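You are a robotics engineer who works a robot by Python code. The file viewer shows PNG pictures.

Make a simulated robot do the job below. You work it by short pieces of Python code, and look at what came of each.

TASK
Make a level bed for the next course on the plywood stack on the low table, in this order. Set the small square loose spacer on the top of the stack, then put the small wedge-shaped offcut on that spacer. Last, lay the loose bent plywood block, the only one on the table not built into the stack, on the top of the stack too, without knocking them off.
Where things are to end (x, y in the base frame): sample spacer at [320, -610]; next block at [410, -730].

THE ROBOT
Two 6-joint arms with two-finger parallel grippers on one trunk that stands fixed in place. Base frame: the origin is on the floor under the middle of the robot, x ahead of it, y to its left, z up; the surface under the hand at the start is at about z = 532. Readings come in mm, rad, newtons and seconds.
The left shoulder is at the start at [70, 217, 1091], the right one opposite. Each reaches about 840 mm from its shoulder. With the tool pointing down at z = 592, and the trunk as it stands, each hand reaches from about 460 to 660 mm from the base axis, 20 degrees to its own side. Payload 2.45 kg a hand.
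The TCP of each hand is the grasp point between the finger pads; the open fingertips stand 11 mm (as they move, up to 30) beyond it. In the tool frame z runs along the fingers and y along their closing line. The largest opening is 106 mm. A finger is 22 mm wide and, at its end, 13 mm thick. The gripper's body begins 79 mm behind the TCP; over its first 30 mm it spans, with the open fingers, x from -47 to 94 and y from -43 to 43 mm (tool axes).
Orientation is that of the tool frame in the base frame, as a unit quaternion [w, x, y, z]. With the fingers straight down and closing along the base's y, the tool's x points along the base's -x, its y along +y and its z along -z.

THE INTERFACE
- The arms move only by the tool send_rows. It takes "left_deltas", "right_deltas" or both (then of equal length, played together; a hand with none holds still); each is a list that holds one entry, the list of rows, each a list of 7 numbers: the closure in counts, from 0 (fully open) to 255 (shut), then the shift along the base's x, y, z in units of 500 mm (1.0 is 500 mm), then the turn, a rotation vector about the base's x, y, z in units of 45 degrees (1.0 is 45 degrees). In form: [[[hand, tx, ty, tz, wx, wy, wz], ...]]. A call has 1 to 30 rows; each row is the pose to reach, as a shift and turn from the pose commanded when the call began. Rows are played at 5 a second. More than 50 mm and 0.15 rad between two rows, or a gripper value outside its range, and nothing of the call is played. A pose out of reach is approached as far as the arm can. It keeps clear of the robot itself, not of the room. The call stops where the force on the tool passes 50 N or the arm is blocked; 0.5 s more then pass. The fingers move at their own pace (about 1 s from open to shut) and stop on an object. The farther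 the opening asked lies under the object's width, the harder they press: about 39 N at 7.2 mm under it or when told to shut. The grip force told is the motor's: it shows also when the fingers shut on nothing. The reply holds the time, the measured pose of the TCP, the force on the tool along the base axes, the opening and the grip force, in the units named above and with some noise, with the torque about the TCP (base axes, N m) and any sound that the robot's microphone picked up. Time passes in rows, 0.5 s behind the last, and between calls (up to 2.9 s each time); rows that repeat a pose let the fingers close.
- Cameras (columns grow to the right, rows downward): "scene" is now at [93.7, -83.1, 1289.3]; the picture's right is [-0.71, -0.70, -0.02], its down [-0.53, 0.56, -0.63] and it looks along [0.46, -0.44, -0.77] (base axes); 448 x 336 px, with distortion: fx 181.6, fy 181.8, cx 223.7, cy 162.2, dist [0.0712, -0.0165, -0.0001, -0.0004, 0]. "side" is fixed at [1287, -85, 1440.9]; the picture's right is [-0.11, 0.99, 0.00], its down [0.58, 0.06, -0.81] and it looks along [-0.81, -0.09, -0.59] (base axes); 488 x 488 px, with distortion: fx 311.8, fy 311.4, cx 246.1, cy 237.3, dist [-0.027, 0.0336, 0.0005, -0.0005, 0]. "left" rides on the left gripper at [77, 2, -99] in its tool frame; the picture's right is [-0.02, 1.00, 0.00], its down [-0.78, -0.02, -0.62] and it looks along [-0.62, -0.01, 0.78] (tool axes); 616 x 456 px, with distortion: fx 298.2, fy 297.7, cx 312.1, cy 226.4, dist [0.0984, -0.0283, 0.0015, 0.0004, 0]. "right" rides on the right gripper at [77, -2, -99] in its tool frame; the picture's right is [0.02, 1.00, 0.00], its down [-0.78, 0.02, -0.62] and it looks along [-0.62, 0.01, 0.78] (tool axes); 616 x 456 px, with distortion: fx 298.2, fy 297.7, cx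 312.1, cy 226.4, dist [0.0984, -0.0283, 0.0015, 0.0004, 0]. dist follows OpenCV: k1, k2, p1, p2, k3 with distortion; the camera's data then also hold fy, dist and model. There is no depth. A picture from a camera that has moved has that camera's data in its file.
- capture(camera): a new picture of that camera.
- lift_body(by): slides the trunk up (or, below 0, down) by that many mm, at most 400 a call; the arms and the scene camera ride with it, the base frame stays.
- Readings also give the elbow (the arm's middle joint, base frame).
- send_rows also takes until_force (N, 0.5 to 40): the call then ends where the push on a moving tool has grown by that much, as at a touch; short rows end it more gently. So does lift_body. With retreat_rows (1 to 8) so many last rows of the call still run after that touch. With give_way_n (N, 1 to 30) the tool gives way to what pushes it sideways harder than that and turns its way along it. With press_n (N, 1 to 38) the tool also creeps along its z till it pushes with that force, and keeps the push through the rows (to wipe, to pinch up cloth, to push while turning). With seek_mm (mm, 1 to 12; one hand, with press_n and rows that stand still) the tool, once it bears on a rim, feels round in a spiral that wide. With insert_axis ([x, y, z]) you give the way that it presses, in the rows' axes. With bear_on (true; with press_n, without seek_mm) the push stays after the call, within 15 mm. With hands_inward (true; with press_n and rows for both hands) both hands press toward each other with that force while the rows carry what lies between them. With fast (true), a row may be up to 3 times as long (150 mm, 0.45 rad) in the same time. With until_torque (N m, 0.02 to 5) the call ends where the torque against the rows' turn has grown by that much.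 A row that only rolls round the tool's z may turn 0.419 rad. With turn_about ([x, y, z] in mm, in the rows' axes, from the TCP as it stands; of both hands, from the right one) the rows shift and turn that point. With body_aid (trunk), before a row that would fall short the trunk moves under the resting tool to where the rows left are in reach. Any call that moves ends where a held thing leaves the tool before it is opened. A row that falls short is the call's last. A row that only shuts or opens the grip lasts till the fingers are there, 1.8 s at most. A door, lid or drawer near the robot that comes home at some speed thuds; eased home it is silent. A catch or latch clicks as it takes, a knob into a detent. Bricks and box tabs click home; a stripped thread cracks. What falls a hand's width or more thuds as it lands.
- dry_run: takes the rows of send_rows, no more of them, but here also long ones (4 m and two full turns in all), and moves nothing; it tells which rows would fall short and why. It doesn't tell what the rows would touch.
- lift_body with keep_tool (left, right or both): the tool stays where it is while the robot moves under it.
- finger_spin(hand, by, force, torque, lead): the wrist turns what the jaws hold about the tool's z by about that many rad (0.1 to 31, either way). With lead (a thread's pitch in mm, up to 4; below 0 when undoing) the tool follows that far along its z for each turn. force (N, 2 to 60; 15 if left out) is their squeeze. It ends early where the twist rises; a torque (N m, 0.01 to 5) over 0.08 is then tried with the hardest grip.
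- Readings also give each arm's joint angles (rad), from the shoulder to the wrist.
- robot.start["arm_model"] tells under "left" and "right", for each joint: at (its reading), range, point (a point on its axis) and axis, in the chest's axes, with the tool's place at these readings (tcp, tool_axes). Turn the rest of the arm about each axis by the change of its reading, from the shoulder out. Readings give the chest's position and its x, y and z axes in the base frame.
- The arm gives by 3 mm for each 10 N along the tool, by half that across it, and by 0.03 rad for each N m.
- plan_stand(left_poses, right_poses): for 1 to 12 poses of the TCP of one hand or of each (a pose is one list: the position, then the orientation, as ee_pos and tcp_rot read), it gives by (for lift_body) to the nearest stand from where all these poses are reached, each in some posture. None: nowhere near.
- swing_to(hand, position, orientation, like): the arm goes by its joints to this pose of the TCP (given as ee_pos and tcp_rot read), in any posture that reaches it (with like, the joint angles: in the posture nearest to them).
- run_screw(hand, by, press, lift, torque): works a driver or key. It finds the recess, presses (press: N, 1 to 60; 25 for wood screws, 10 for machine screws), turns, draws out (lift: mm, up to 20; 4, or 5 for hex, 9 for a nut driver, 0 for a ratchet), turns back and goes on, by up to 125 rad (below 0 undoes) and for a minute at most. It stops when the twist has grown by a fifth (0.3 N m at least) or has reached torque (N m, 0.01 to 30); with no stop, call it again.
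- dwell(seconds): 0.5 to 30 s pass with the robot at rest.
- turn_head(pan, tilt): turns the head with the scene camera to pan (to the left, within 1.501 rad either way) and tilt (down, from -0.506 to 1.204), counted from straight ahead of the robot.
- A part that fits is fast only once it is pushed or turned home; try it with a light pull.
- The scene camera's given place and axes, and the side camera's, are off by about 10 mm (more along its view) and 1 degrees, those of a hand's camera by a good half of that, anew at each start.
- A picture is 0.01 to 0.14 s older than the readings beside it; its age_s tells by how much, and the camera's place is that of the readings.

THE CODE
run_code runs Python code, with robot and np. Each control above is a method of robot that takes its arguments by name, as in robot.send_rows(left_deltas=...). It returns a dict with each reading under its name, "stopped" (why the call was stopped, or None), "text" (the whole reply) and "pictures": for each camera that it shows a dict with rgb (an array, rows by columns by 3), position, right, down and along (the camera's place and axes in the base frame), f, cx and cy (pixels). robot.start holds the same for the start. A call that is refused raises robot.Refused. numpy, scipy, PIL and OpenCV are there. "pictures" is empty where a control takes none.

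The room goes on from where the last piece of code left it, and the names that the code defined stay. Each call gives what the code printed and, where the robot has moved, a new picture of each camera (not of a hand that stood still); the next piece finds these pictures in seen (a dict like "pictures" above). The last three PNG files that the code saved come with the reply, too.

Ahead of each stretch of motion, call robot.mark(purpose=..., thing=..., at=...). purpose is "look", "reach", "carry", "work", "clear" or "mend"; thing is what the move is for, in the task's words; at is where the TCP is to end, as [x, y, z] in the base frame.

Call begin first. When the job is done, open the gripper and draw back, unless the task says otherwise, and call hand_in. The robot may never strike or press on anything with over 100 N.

Request:
begin()

```text
The code runs in /workdir/runs/start0.
time_s: 0.0
left_ee_pos: [397.0, 338.0, 1076.1]
left_tcp_rot: [-0.001, -0.005, 1.0, 0.002]
left_wrist_force: [-0.7, -0.2, 0.2]
left_moment: [-0.03, -0.01, 0.0]
left_finger_gap: 106.1
left_gripper_force: 0.2
left_joint angles: [0.012, 2.482, 0.0, 1.866, 2.478, -1.363, 0.188]
left_elbow: [94.5, 400.2, 1325.4]
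right_ee_pos: [336.9, -499.2, 1214.7]
right_tcp_rot: [-0.001, -0.003, 1.0, 0.001]
right_wrist_force: [-0.4, -0.6, -0.7]
right_moment: [0.02, 0.0, -0.02]
right_finger_gap: 106.0
right_gripper_force: 0.0
right_joint angles: [0.173, 2.41, 0.0, 1.386, 2.363, -1.892, -0.14]
right_elbow: [60.7, -414.2, 1317.7]
trunk travel left (down, up): [-564.0, 376.0]
chest position: [-14.1, -19.6, 1093.8]
chest axes: [[0.9999, -0.0001, 0.013], [-0.0001, 0.9999, 0.0169], [-0.013, -0.0169, 0.9998]]
head pan, tilt: [-0.792, 0.883]
at 0 s; pictures: scene, right, left, side
```

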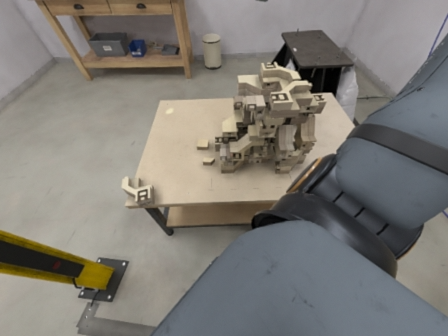

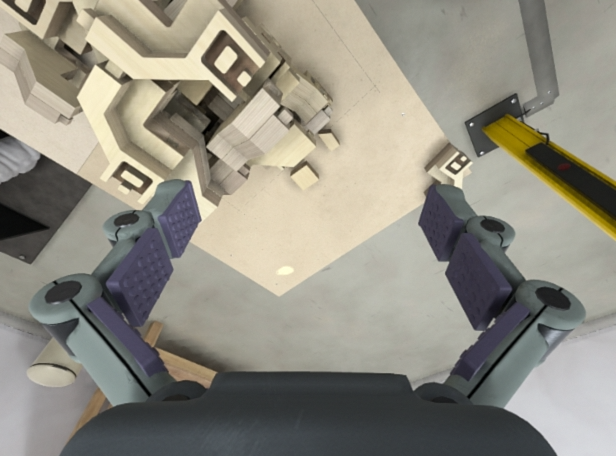

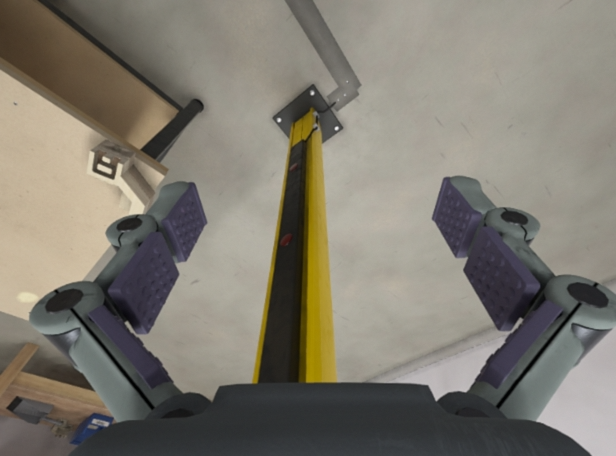

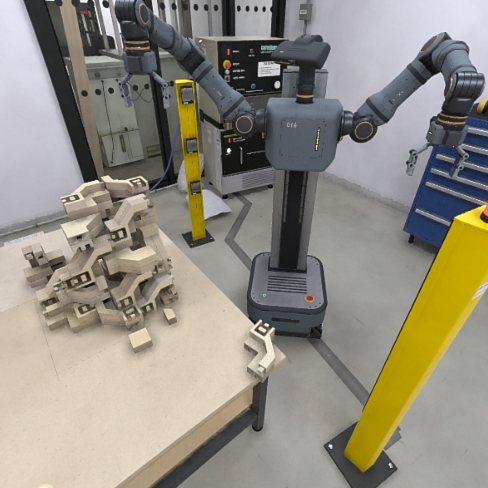

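```python
import numpy as np, cv2
from PIL import Image
print(robot.start.keys())
P=robot.start['pictures']
for k,v in P.items():
    print(k,{a:(b if a!='rgb' else b.shape) for a,b in v.items()})
print(robot.start['arm_model'])
def crop(p,box,s,name):
    x0,y0,x1,y1=box
    im=Image.fromarray(p['rgb'][y0:y1,x0:x1]).resize(((x1-x0)*s,(y1-y0)*s),Image.BICUBIC)
    im.save(name)
crop(P['scene'],(110,40,360,230),5,'a.png')
crop(P['right'],(0,0,360,240),4,'b.png')
crop(P['side'],(10,160,300,400),5,'c.png')
```

```text
dict_keys(['stopped', 'text', 'time_s', 'left_ee_pos', 'left_tcp_rot', 'left_wrist_force', 'left_moment', 'left_finger_gap', 'left_gripper_force', 'left_joint angles', 'left_elbow', 'right_ee_pos', 'right_tcp_rot', 'right_wrist_force', 'right_moment', 'right_finger_gap', 'right_gripper_force', 'right_joint angles', 'right_elbow', 'trunk travel left (down, up)', 'chest position', 'chest axes', 'head pan, tilt', 'pictures', 'arm_model'])
scene {'position': array([  93.7,  -83.1, 1289.3]), 'right': array([-0.7121, -0.7018, -0.0211]), 'down': array([-0.534 ,  0.5609, -0.6327]), 'along': array([ 0.4558, -0.4392, -0.7741]), 'f': 181.6, 'cx': 223.7, 'cy': 162.2, 'fy': 181.8, 'dist': array([ 0.0712, -0.0165, -0.0001, -0.0004,  0.    ]), 'model': 'radial', 'age_s': 0.044, 'rgb': (336, 448, 3)}
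right {'position': array([ 261.1, -498.5, 1315.5]), 'right': array([-0.0289,  0.9995,  0.0026]), 'down': array([0.7845, 0.0211, 0.6198]), 'along': array([ 0.6194,  0.02  , -0.7848]), 'f': 298.2, 'cx': 312.1, 'cy': 226.4, 'fy': 297.7, 'dist': array([ 0.0984, -0.0283,  0.0015,  0.0004,  0.    ]), 'model': 'radial', 'age_s': 0.044, 'rgb': (456, 616, 3)}
left {'position': array([ 320.8,  338.6, 1174.2]), 'right': array([0.0146, 0.9999, 0.004 ]), 'down': array([ 0.7844, -0.0139,  0.6201]), 'along': array([ 0.6201, -0.0058, -0.7845]), 'f': 298.2, 'cx': 312.1, 'cy': 226.4, 'fy': 297.7, 'dist': array([ 0.0984, -0.0283,  0.0015,  0.0004,  0.    ]), 'model': 'radial', 'age_s': 0.026, 'rgb': (456, 616, 3)}
side {'position': array([1287. ,  -85. , 1440.9]), 'right': array([-0.1105,  0.9939,  0.    ]), 'down': array([ 0.5828,  0.0648, -0.81  ]), 'along': array([-0.8051, -0.0895, -0.5864]), 'f': 311.8, 'cx': 246.1, 'cy': 237.3, 'fy': 311.4, 'dist': array([-0.027 ,  0.0336,  0.0005, -0.0005,  0.    ]), 'model': 'radial', 'age_s': 0.06, 'rgb': (488, 488, 3)}
{'left': {'at': [0.01222, 2.48273, 0.0, 1.86628, 2.47907, -1.36328, 0.1885], 'range': [[-1.15192, 2.96706], [-0.40143, 2.56563], [0.0, 0.0], [0.03491, 2.51327], [-2.86234, 2.86234], [-2.00713, 0.95993], [-3.00197, 3.00197]], 'point': [[84.1, 166.1, -5.9], [84.1, 235.1, -7.1], [84.1, 290.9, 62.6], [113.8, 421.3, 225.1], [221.1, 420.2, 223.7], [430.8, 380.3, 173.7], [429.2, 378.7, 118.8]], 'axis': [[0.0002, -0.9999, 0.0169], [1.0, 0.0002, -0.0007], [0.0, 0.0, 0.0], [-0.0006, 0.7802, -0.6255], [-0.9566, 0.1819, 0.2278], [-0.1789, -0.9833, 0.0342], [0.0282, 0.0296, 0.9992]], 'slides': [False, False, False, False, False, False, False], 'tcp': [424.7, 373.9, -43.1], 'tool_axes': [[-0.9996, -0.0077, 0.0285], [-0.0085, 0.9995, -0.0294], [-0.0282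, -0.0296, -0.9992]]}, 'right': {'at': [0.17279, 2.41065, 0.0, 1.38597, 2.363, -1.89176, -0.13963], 'range': [[-1.15192, 2.96706], [-0.40143, 2.56563], [0.0, 0.0], [0.03491, 2.51327], [-2.86234, 2.86234], [-2.00713, 0.95993], [-3.00197, 3.00197]], 'point': [[84.1, -129.2, -0.9], [84.2, -198.2, 0.3], [73.6, -256.7, 66.9], [78.2, -393.0, 227.1], [167.2, -424.2, 278.2], [375.2, -450.0, 342.5], [373.7, -451.7, 287.6]], 'axis': [[0.0002, -0.9999, 0.0169], [-0.9873, -0.0029, -0.1591], [0.0, 0.0, 0.0], [-0.1064, 0.7556, 0.6463], [0.9487, -0.1175, 0.2935], [-0.1334, -0.9905, 0.0346], [-0.0273, -0.0312, -0.9991]], 'slides': [False, False, False, False, False, False, False], 'tcp': [369.3, -456.8, 125.7], 'tool_axes': [[-0.9996, -0.005, 0.0274], [-0.0059, 0.9995, -0.0311], [-0.0273, -0.0312, -0.9991]]}}
at 0 s; pictures: a.png, b.png, c.png
```

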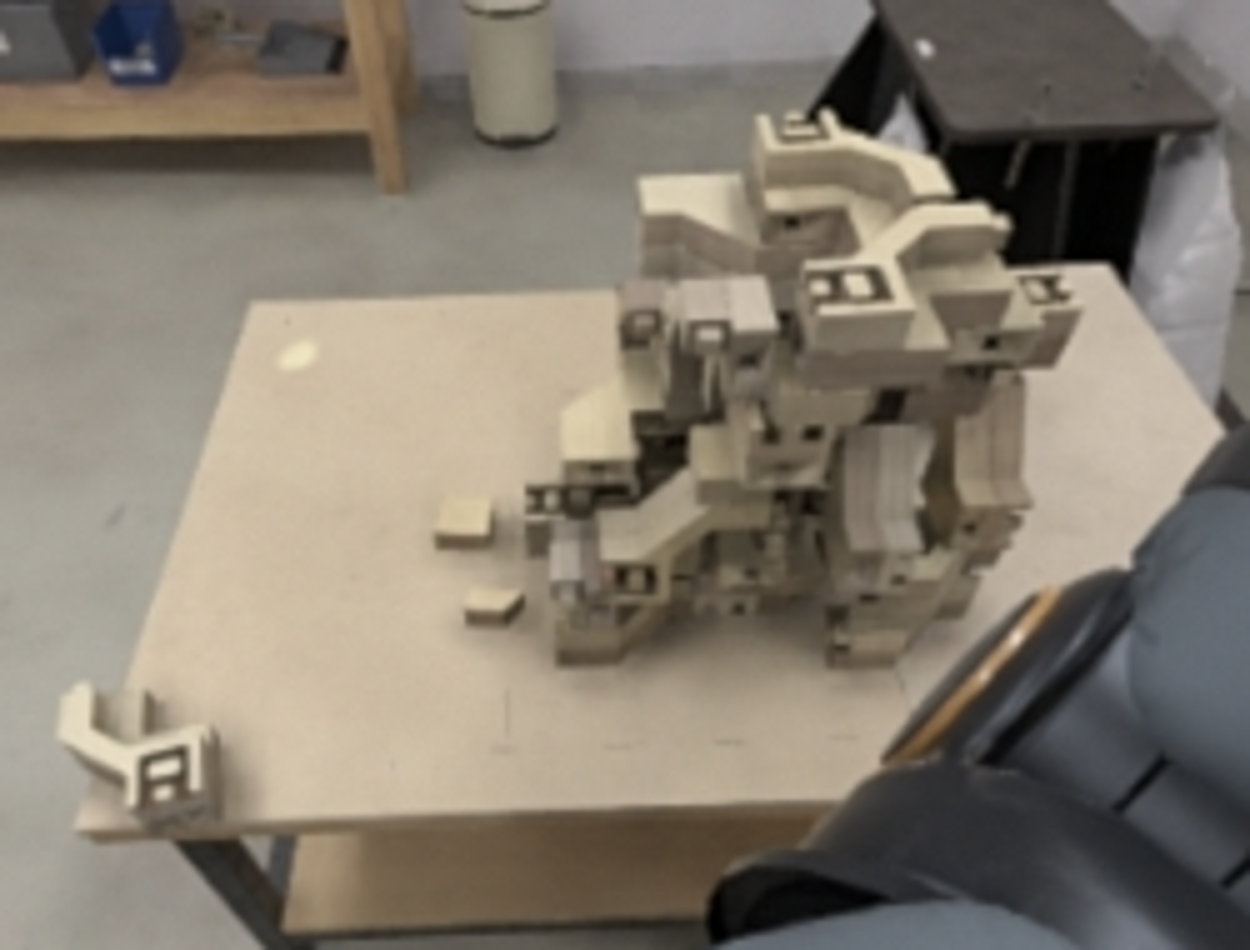

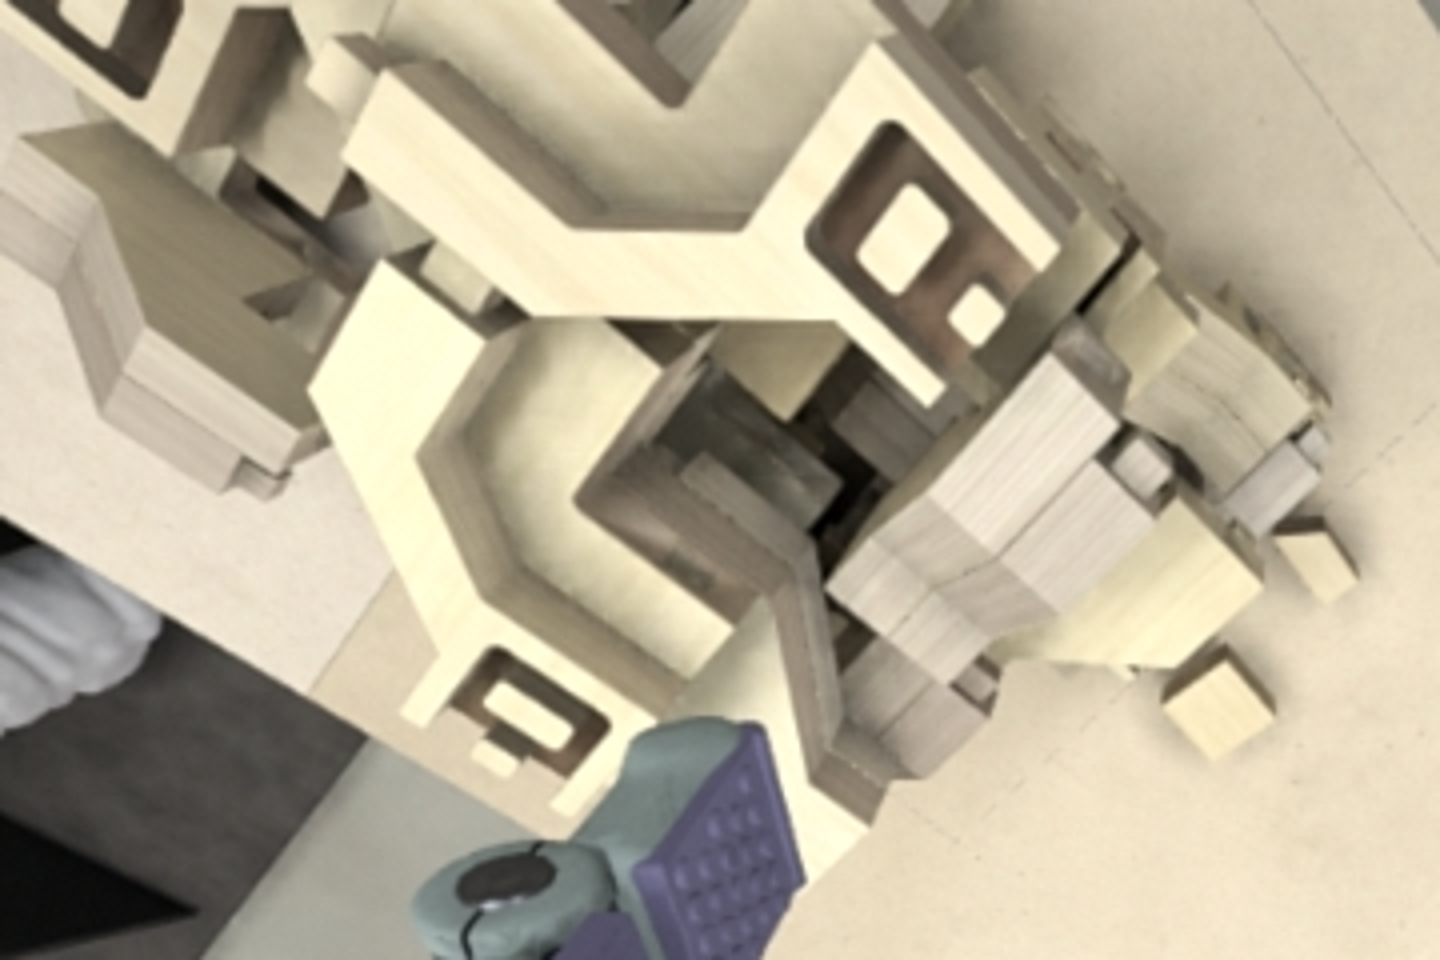

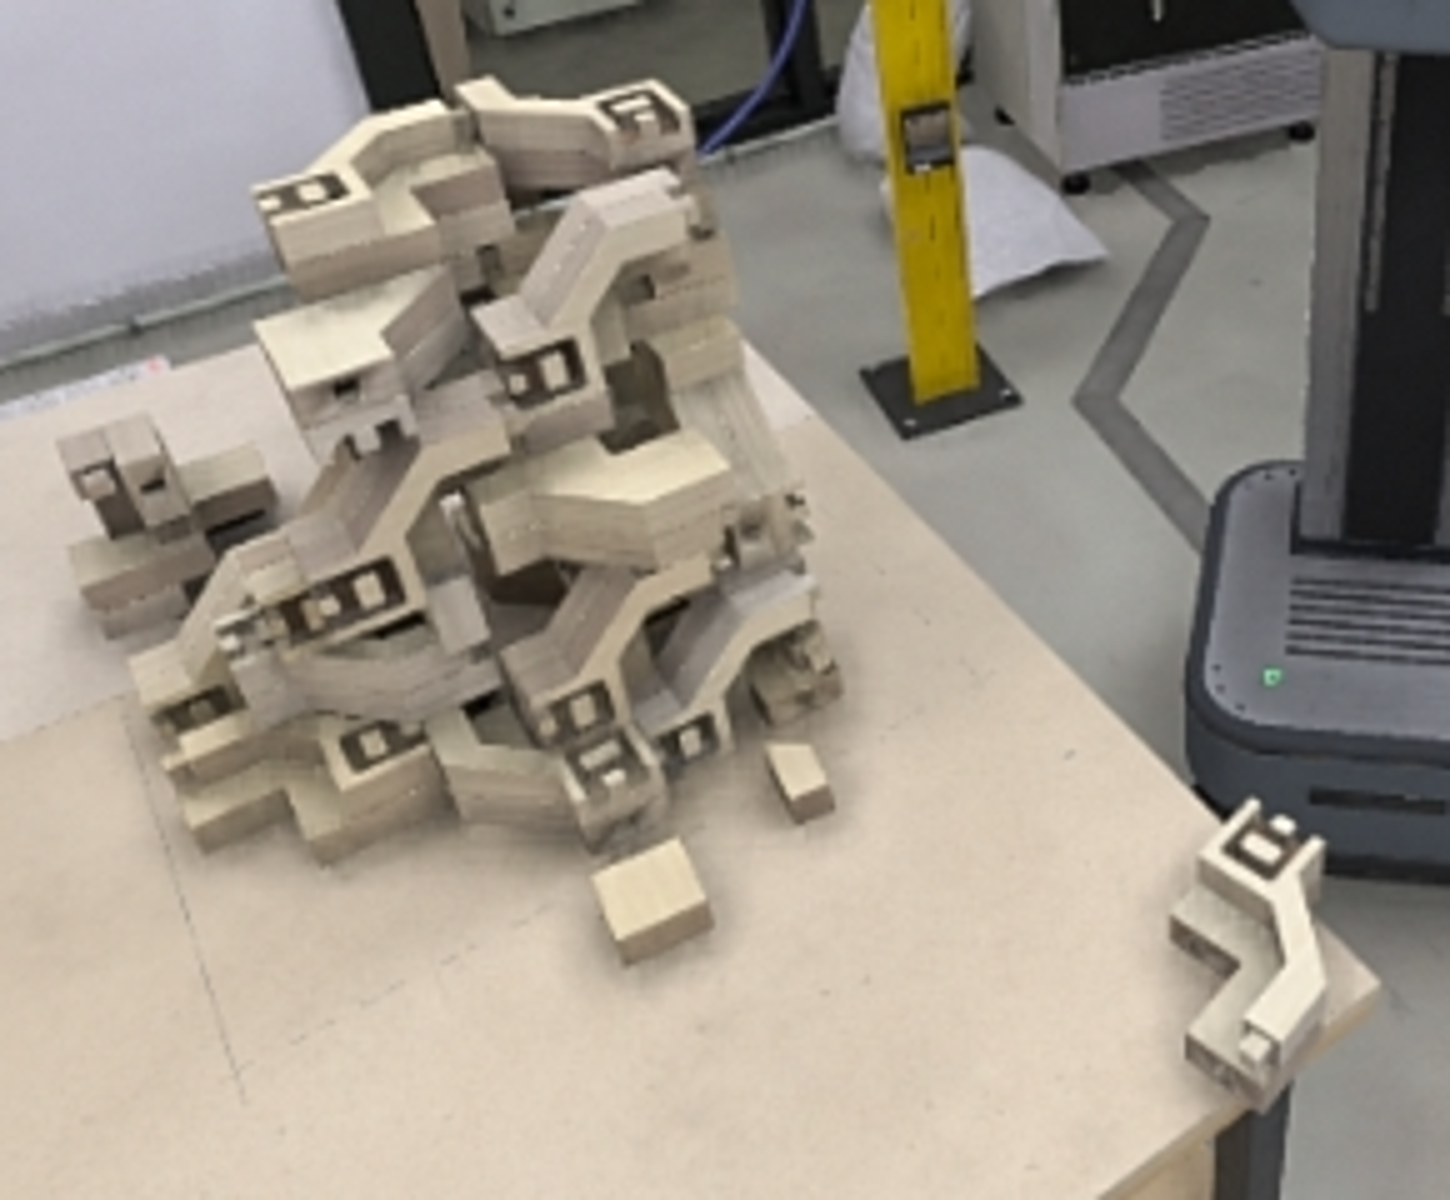

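```python
from scipy.spatial.transform import Rotation as Rot
from scipy.optimize import least_squares
from PIL import ImageDraw
def K(p): return np.array([[p['f'],0,p['cx']],[0,p['fy'],p['cy']],[0,0,1.]])
def RC(p): return np.array([p['right'],p['down'],p['along']],float)
def ray(p,uv):
    u=cv2.undistortPointsIter(np.array(uv,float).reshape(-1,1,2),K(p),np.array(p['dist'],float),None,None,(3,50,1e-9)).reshape(2)
    d=RC(p).T@np.array([u[0],u[1],1]); return d/np.linalg.norm(d)
def onz(p,uv,z):
    d=ray(p,uv); o=np.array(p['position'],float); return o+d*(z-o[2])/d[2]
def proj(p,X):
    X=np.array(X,float).reshape(-1,3)
    c=(X-p['position'])@RC(p).T
    r,_=cv2.projectPoints(c,np.zeros(3),np.zeros(3),K(p),np.array(p['dist'],float))
    return r.reshape(-1,2)
def tri(*obs):
    A=np.zeros((3,3));b=np.zeros(3)
    for p,uv in obs:
        d=ray(p,uv);M=np.eye(3)-np.outer(d,d);A+=M;b+=M@p['position']
    X=np.linalg.solve(A,b)
    return X,[np.round(proj(p,X)[0]-uv,1) for p,uv in obs]
def avg(cam,n=8):
    ps=[robot.capture(camera=cam)['pictures'][cam] for i in range(n)]
    q=dict(ps[0]); q['rgb']=np.clip(np.mean([x['rgb'].astype(float) for x in ps],0)+.5,0,255).astype(np.uint8)
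    for k in('position','right','down','along'): q[k]=np.mean([x[k] for x in ps],0)
    return q
def crop(p,box,s,name,pts=None,lines=None,grid=10,gam=1.0):
    x0,y0,x1,y1=box
    a=p['rgb'][y0:y1,x0:x1]
    if gam!=1: a=(255*(a/255.)**gam).astype(np.uint8)
    im=Image.fromarray(a).resize(((x1-x0)*s,(y1-y0)*s),Image.LANCZOS)
    d=ImageDraw.Draw(im)
    f=lambda u,v:((u-x0+.5)*s,(v-y0+.5)*s)
    if grid:
        for x in range((x0//grid+1)*grid,x1,grid):
            X=f(x,0)[0]; d.line([(X,0),(X,8)],fill=(255,0,0)); d.text((X+2,8),str(x),fill=(255,0,0))
        for y in range((y0//grid+1)*grid,y1,grid):
            Y=f(0,y)[1]; d.line([(0,Y),(8,Y)],fill=(255,0,0)); d.text((10,Y-5),str(y),fill=(255,0,0))
    if pts is not None:
        for i,(u,v) in enumerate(pts):
            X,Y=f(u,v); d.ellipse([X-3,Y-3,X+3,Y+3],outline=(255,0,0)); d.text((X+5,Y),str(i),fill=(0,0,255))
    if lines is not None:
        for L in lines:
            d.line([f(u,v) for u,v in L],fill=(0,90,255),width=1)
    im.save(name)
np.set_printoptions(precision=2,suppress=True)
A0={c:avg(c) for c in('scene','side','right','left')}
for c in A0: print(c,A0[c]['position'],A0[c]['along'])
crop(A0['right'],(60,0,300,220),6,'a.png',gam=1.6)
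crop(A0['side'],(50,165,170,285),11,'b.png')
crop(A0['scene'],(225,55,335,145),12,'c.png')
```

```text
scene [  93.7  -83.1 1289.3] [ 0.46 -0.44 -0.77]
side [1287.   -85.  1440.9] [-0.81 -0.09 -0.59]
right [ 261.1 -498.5 1315.5] [ 0.62  0.02 -0.78]
left [ 320.8  338.6 1174.2] [ 0.62 -0.01 -0.78]
at 0 s; pictures: a.png, b.png, c.png
```

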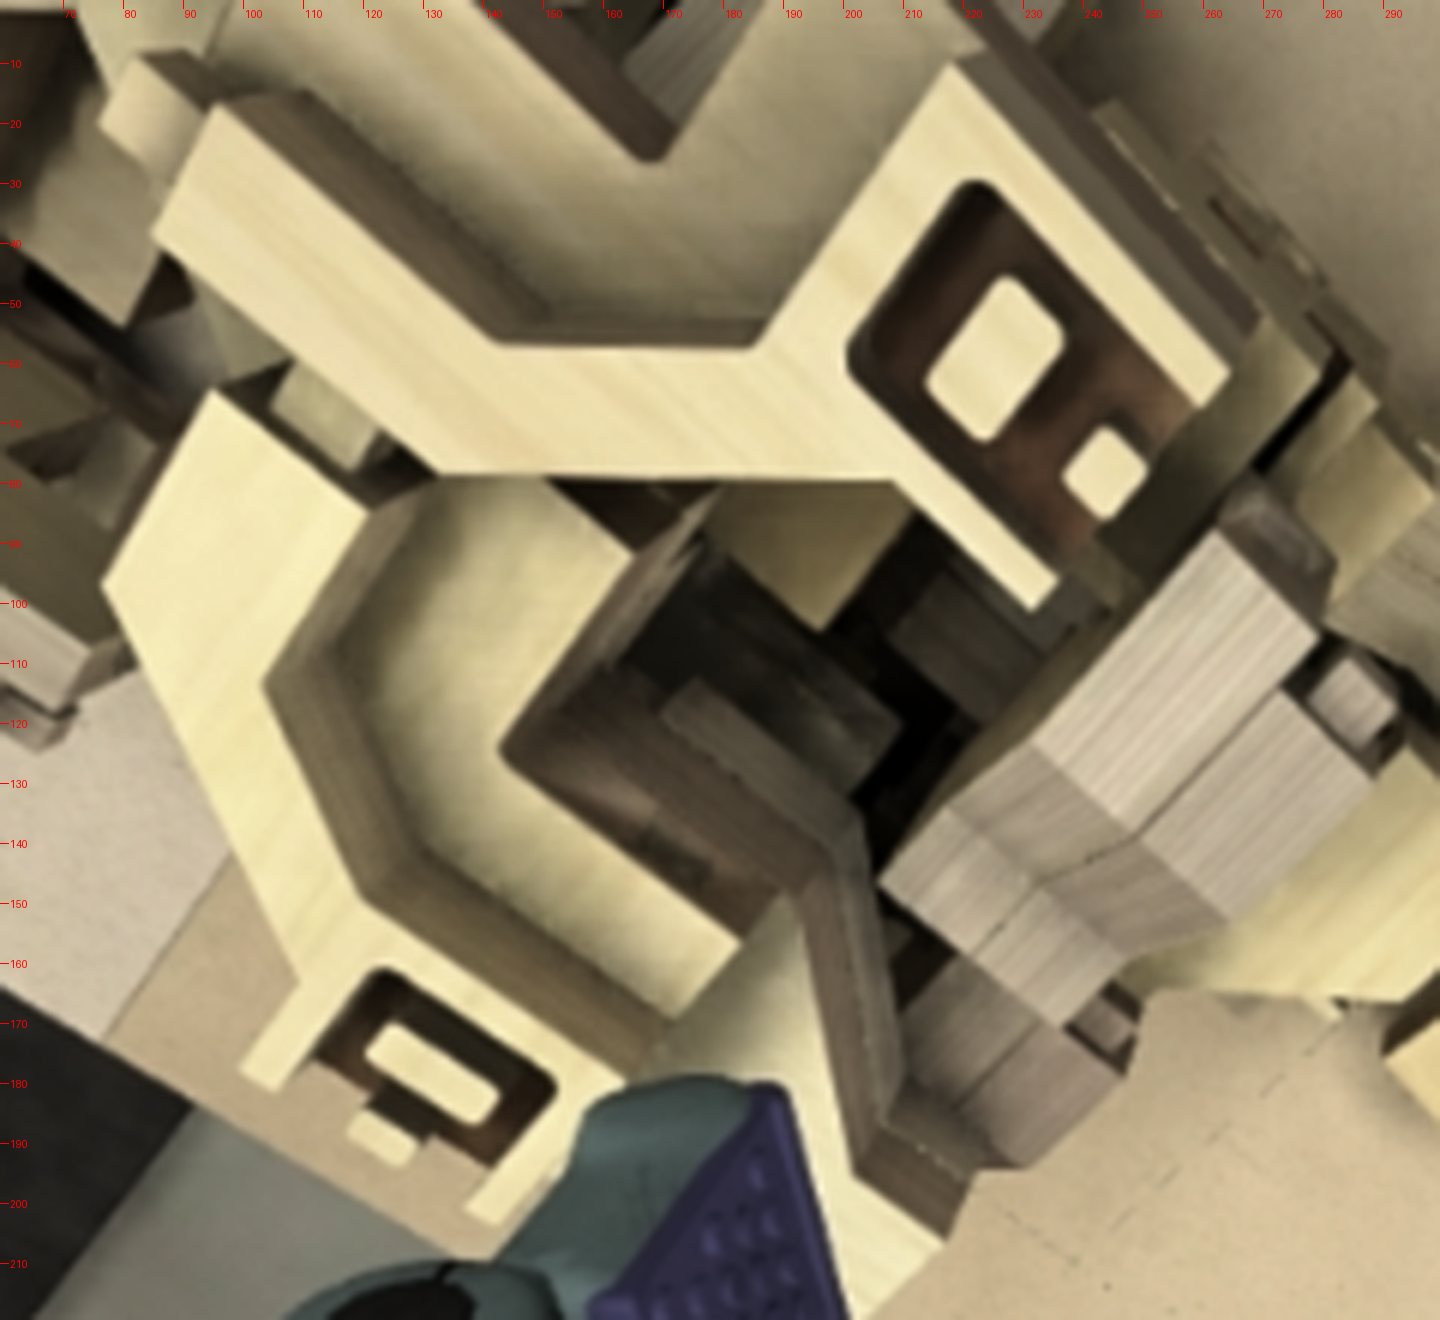

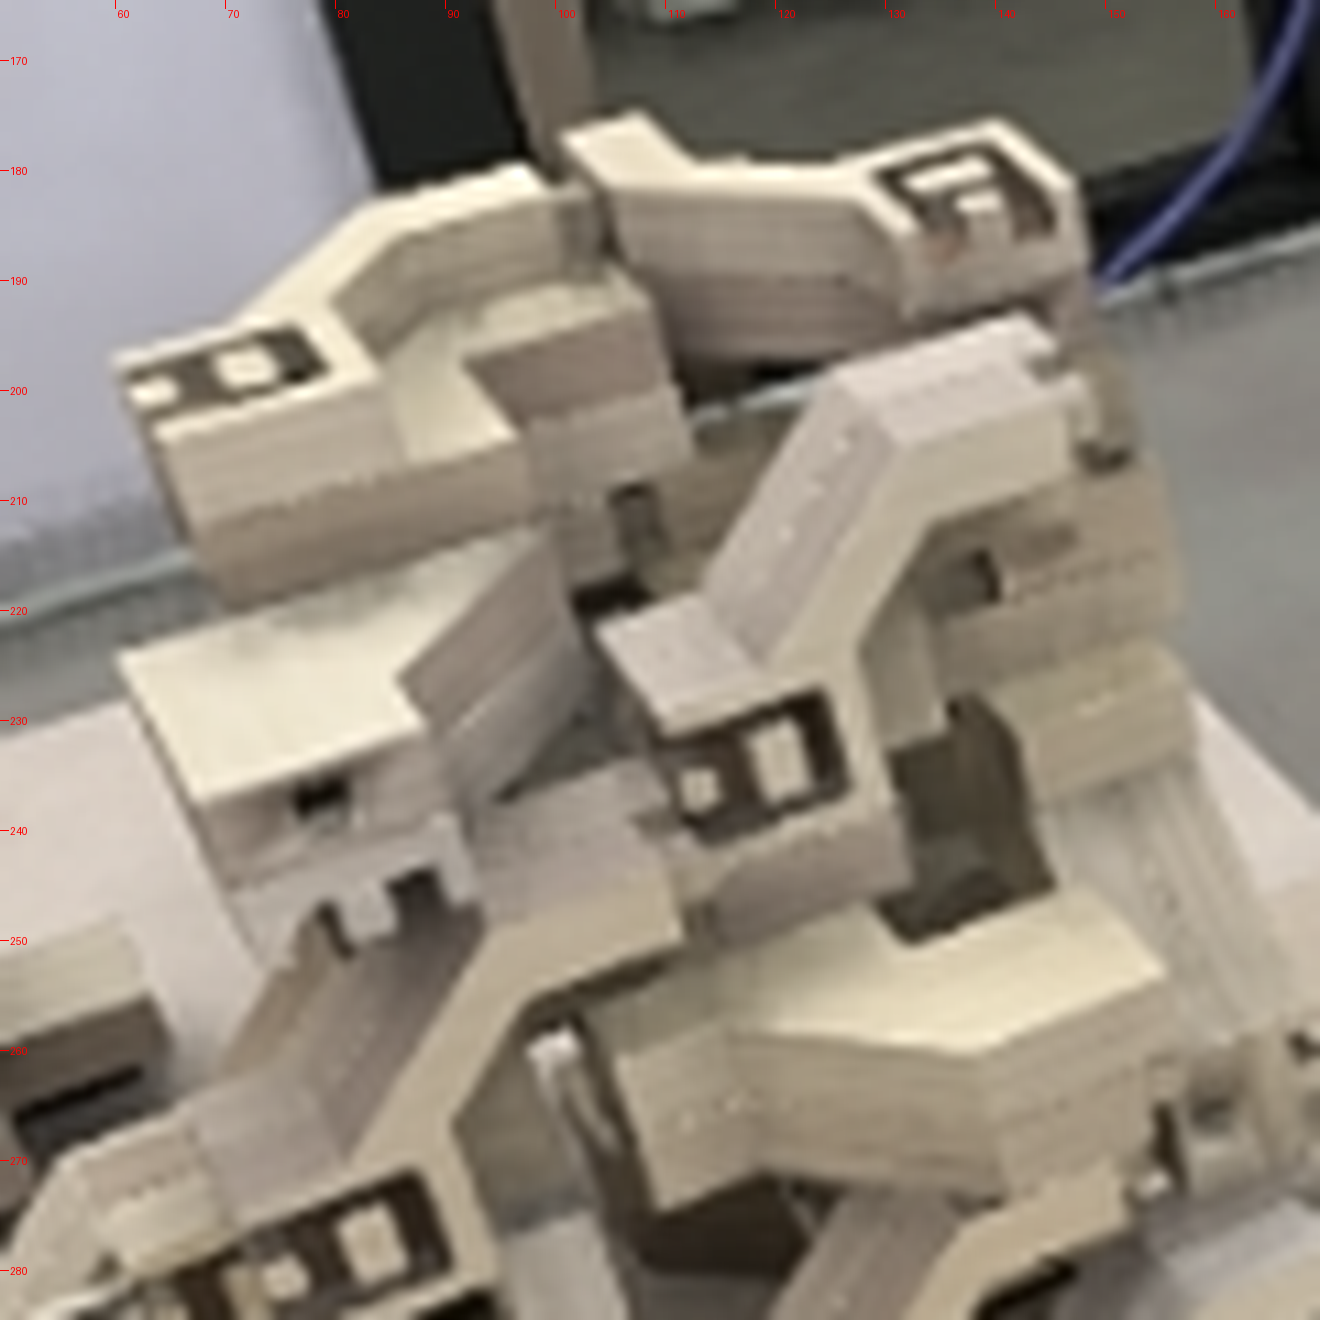

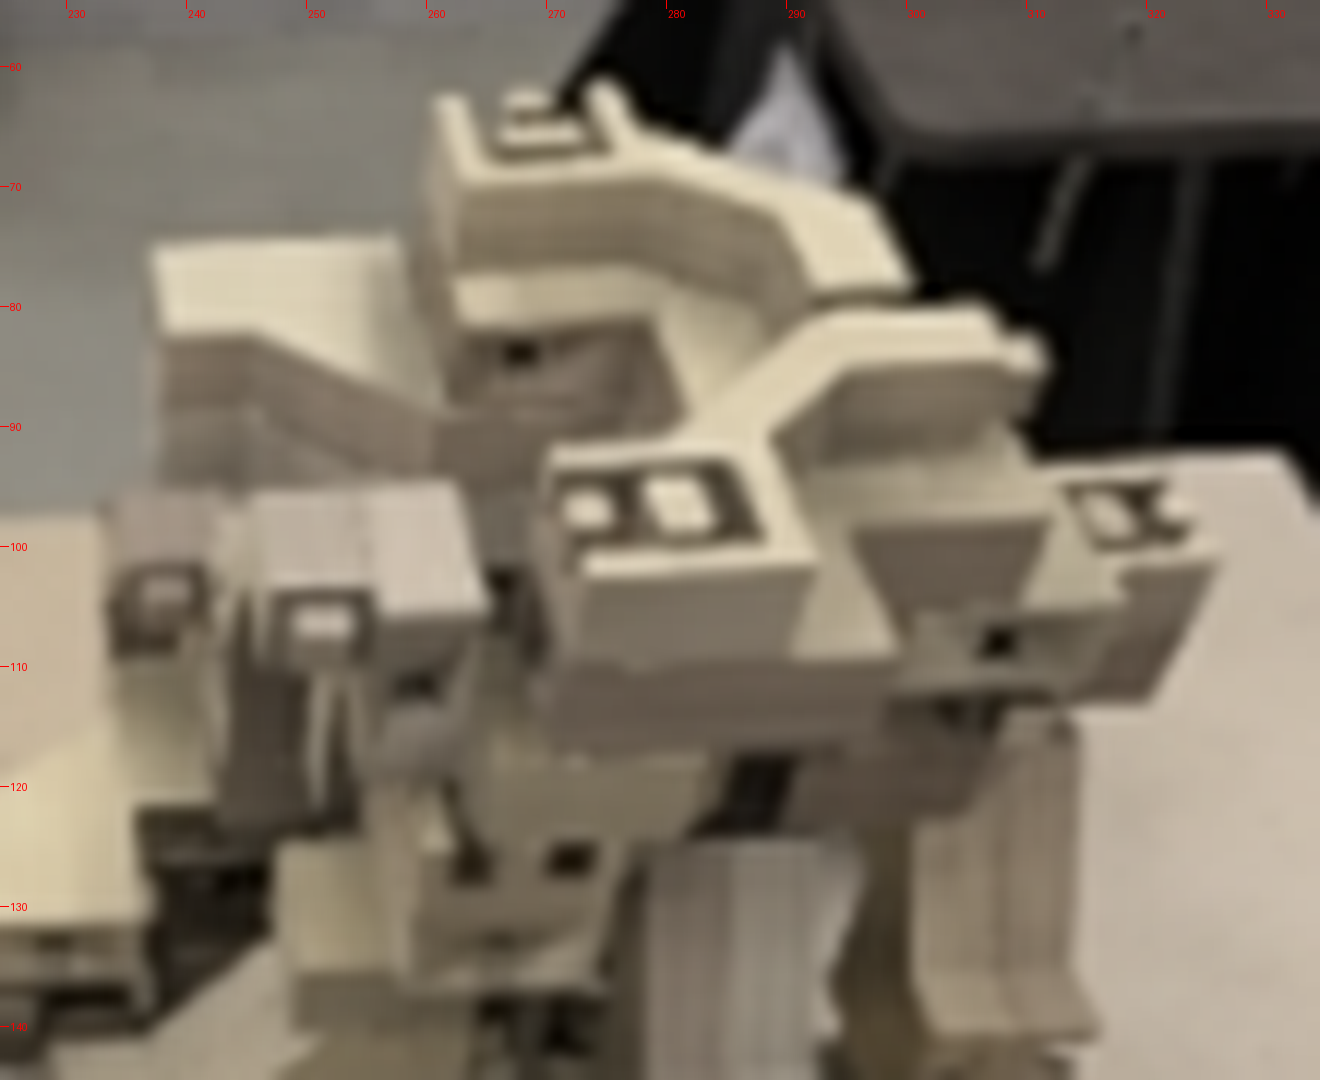

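```python
R0,S0,C0,L0=A0['right'],A0['side'],A0['scene'],A0['left']
pts={'A_sock':((218,10.3),(140,175.7),(292.3,101.5)),
'A_pr1':((264.3,61.5),(147,181),(273,102.5)),
'A_pr2':((231.5,101),(131.5,186),(270.3,92)),
'A_endo':((84.7,38),(100.5,176.7),(306.5,80.3)),
'A_endi':((96,16.7),(107.5,175),(308,84.3)),
'A_bo':((132.5,78.3),(105,181.5),(292,80.8)),
'A_t1':((225.3,59),(135.7,180.5),(281,96.4)),
'A_t2':((243.6,78.2),(139,183),(273.7,97)),
'B_t1':((131.5,178.3),(72,197.8),(269.5,65.7)),
'B_endo':((95,64.7),(97,179.7),(300.5,78.5)),
'B_endi':((120.5,85),(99.5,182),(292,79)),
'B_bi':((103,113.5),(86,186),(288.7,72.7)),
'B_bi2':((119.5,149),(79.5,192),(278.5,69))}
for k,(a,b,c) in pts.items():
    print(k,*tri((R0,a),(S0,b),(C0,c)), tri((R0,a),(S0,b))[0],tri((R0,a),(C0,c))[0])
crop(R0,(275,110,365,200),14,'a.png')
crop(S0,(115,295,195,365),15,'b.png')
crop(C0,(185,130,230,175),22,'c.png',grid=5)
```

```text
A_sock [ 292.79 -582.2   964.21] [array([ 3.7, 10.8]), array([-0.1, -0.6]), array([2.2, 1.3])] [ 285.36 -585.76  958.18] [ 291.44 -579.91  969.03]
A_pr1 [ 332.43 -541.53  963.36] [array([3.9, 9.4]), array([-0.3, -0.4]), array([2.5, 1.3])] [ 324.79 -545.03  957.96] [ 331.66 -541.09  965.92]
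A_pr2 [ 372.49 -581.71  962.96] [array([3.6, 8.4]), array([-0.4, -0.8]), array([2.1, 1.8])] [ 365.3  -585.32  956.49] [ 370.32 -579.82  968.11]
A_endo [ 322.21 -714.17  967.13] [array([ 2.9, 11.5]), array([ 0.6, -0.6]), array([1.9, 1.5])] [ 314.7  -719.63  960.12] [ 317.81 -702.54  977.83]
A_endi [ 305.43 -696.06  966.87] [array([ 3.7, 13. ]), array([ 0.6, -0.5]), array([2.2, 1.3])] [ 297.07 -701.84  959.71] [ 301.78 -685.78  976.67]
A_bo [ 355.85 -681.61  966.42] [array([ 3.4, 10.8]), array([ 0.3, -0.7]), array([2.1, 1.7])] [ 347.97 -686.95  959.18] [ 351.28 -672.8   975.86]
A_t1 [ 332.26 -582.12  964.2 ] [array([ 3.4, 10. ]), array([-0.1, -0.7]), array([2.2, 1.6])] [ 324.66 -585.88  957.69] [ 330.18 -579.39  969.76]
A_t2 [ 348.21 -565.15  963.25] [array([3.7, 8.4]), array([-0.5, -0.7]), array([2. , 1.7])] [ 341.29 -568.35  957.08] [ 346.68 -564.06  967.77]
B_t1 [ 479.78 -728.25  964.13] [array([1.6, 9.7]), array([1.1, 0. ]), array([2.4, 1.9])] [ 471.66 -734.59  957.13] [ 471.17 -716.18  973.42]
B_endo [ 344.85 -715.76  965.52] [array([ 2.3, 10.4]), array([ 0.7, -0.4]), array([1.8, 1.4])] [ 337.78 -720.95  959.  ] [ 339.95 -704.35  975.7 ]
B_endi [ 363.59 -696.66  965.81] [array([ 3.5, 11. ]), array([ 0.7, -0.2]), array([2.5, 1.2])] [ 355.48 -702.42  959.65] [ 359.35 -688.01  973.42]
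B_bi [ 395.99 -728.1   964.87] [array([ 3.2, 11.1]), array([ 0.8, -0.2]), array([2.5, 1.5])] [ 387.52 -734.63  957.91] [ 389.68 -716.15  974.68]
B_bi2 [ 438.73 -727.19  964.42] [array([ 2.5, 10.4]), array([ 0.9, -0.2]), array([2.4, 1.9])] [ 430.38 -733.65  957.04] [ 430.8  -714.68  974.83]
at 0 s; pictures: a.png, b.png, c.png
```

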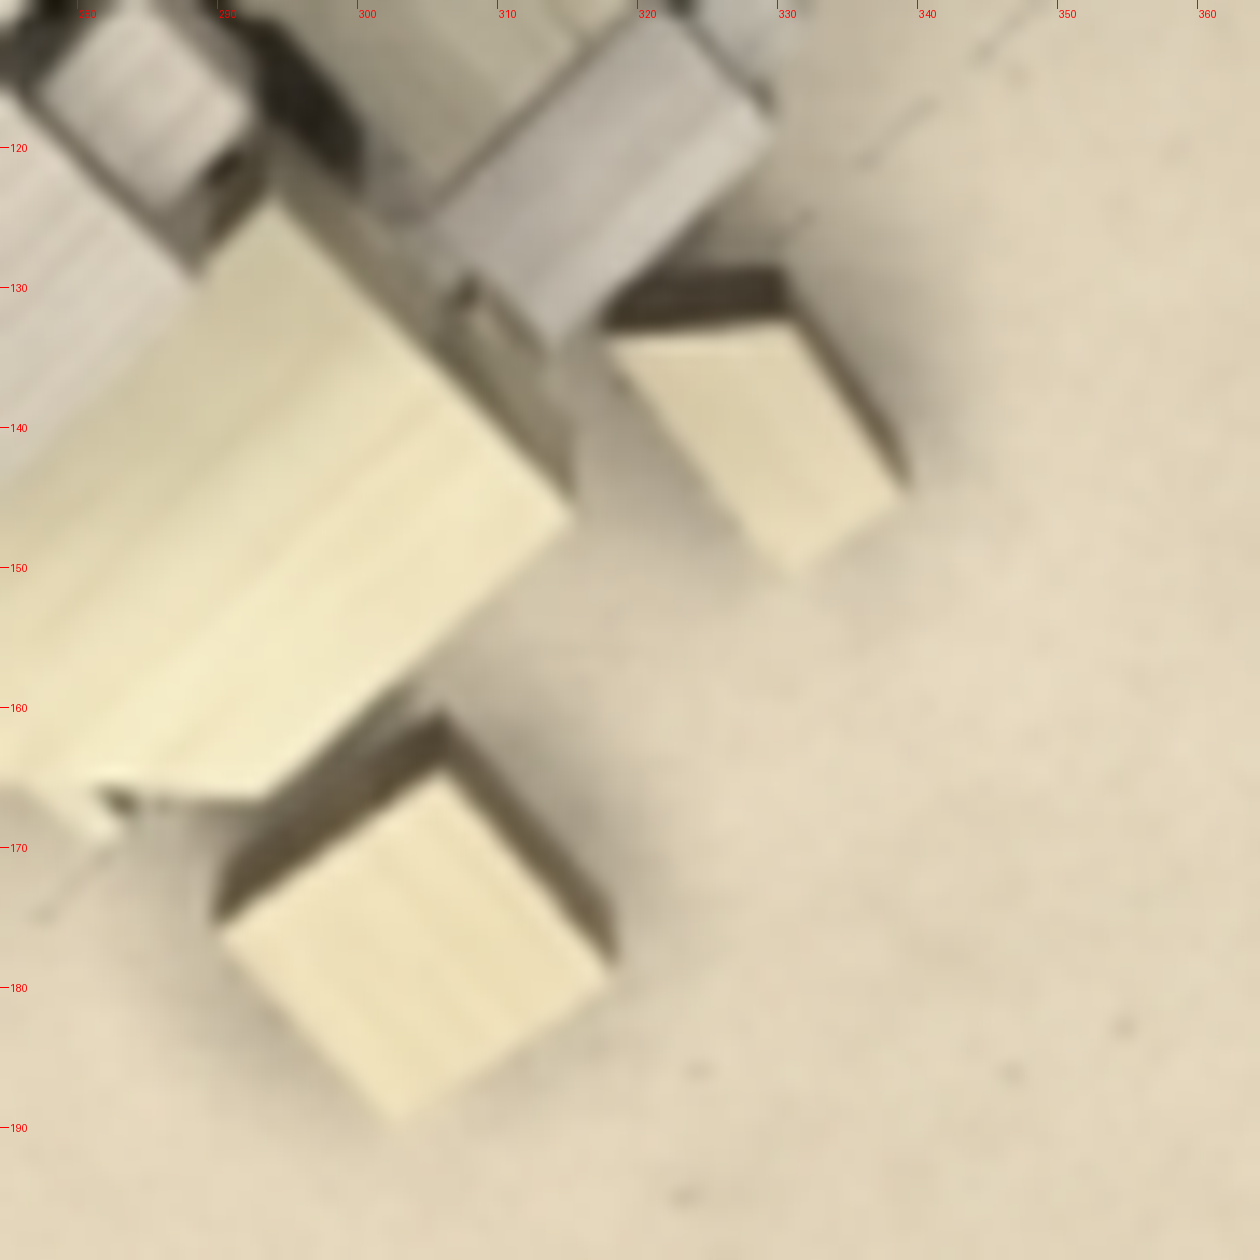

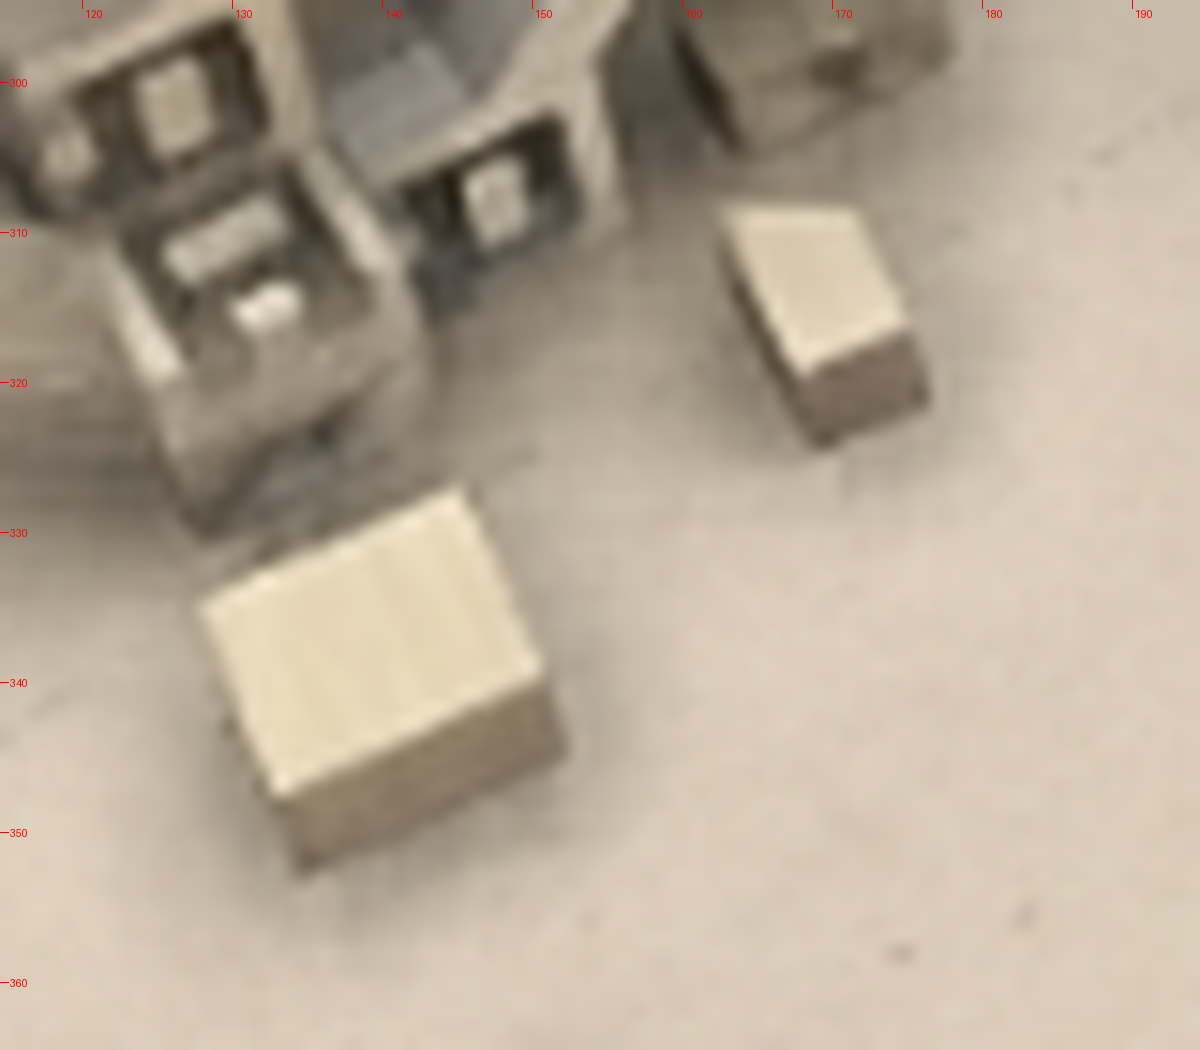

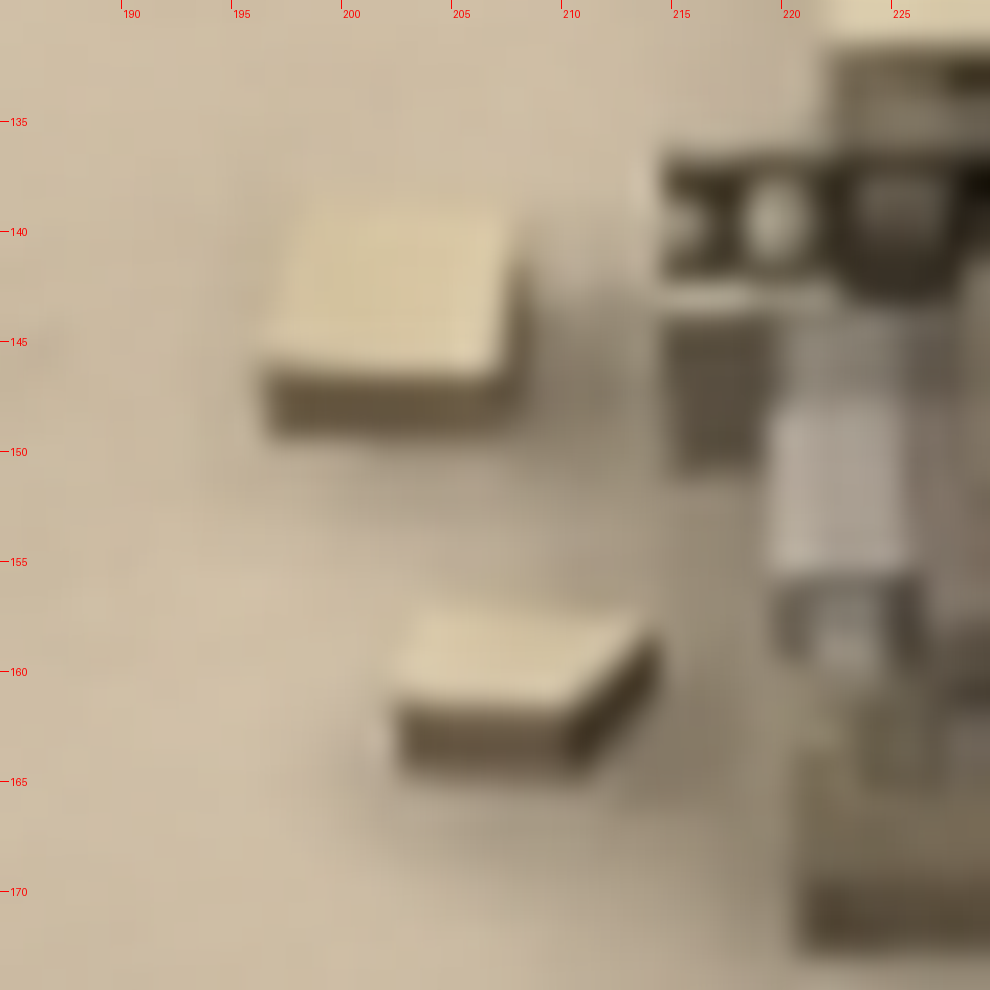

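```python
crop(R0,(410,130,490,200),14,'a.png')
crop(S0,(235,310,300,390),14,'b.png')
crop(C0,(112,168,167,218),14,'c1.png',grid=5)
crop(L0,(75,125,185,225),8,'c2.png')
def hcat(names,out):
    ims=[Image.open(n) for n in names]; W=sum(i.width for i in ims);H=max(i.height for i in ims)
    o=Image.new('RGB',(W,H));x=0
    for i in ims:o.paste(i,(x,0));x+=i.width
    o.save(out)
hcat(['c1.png','c2.png'],'c.png')
Image.open('a.png').save('a.png');Image.open('b.png').save('b.png')
```

```text
at 0 s; pictures: c.png, a.png, b.png
```

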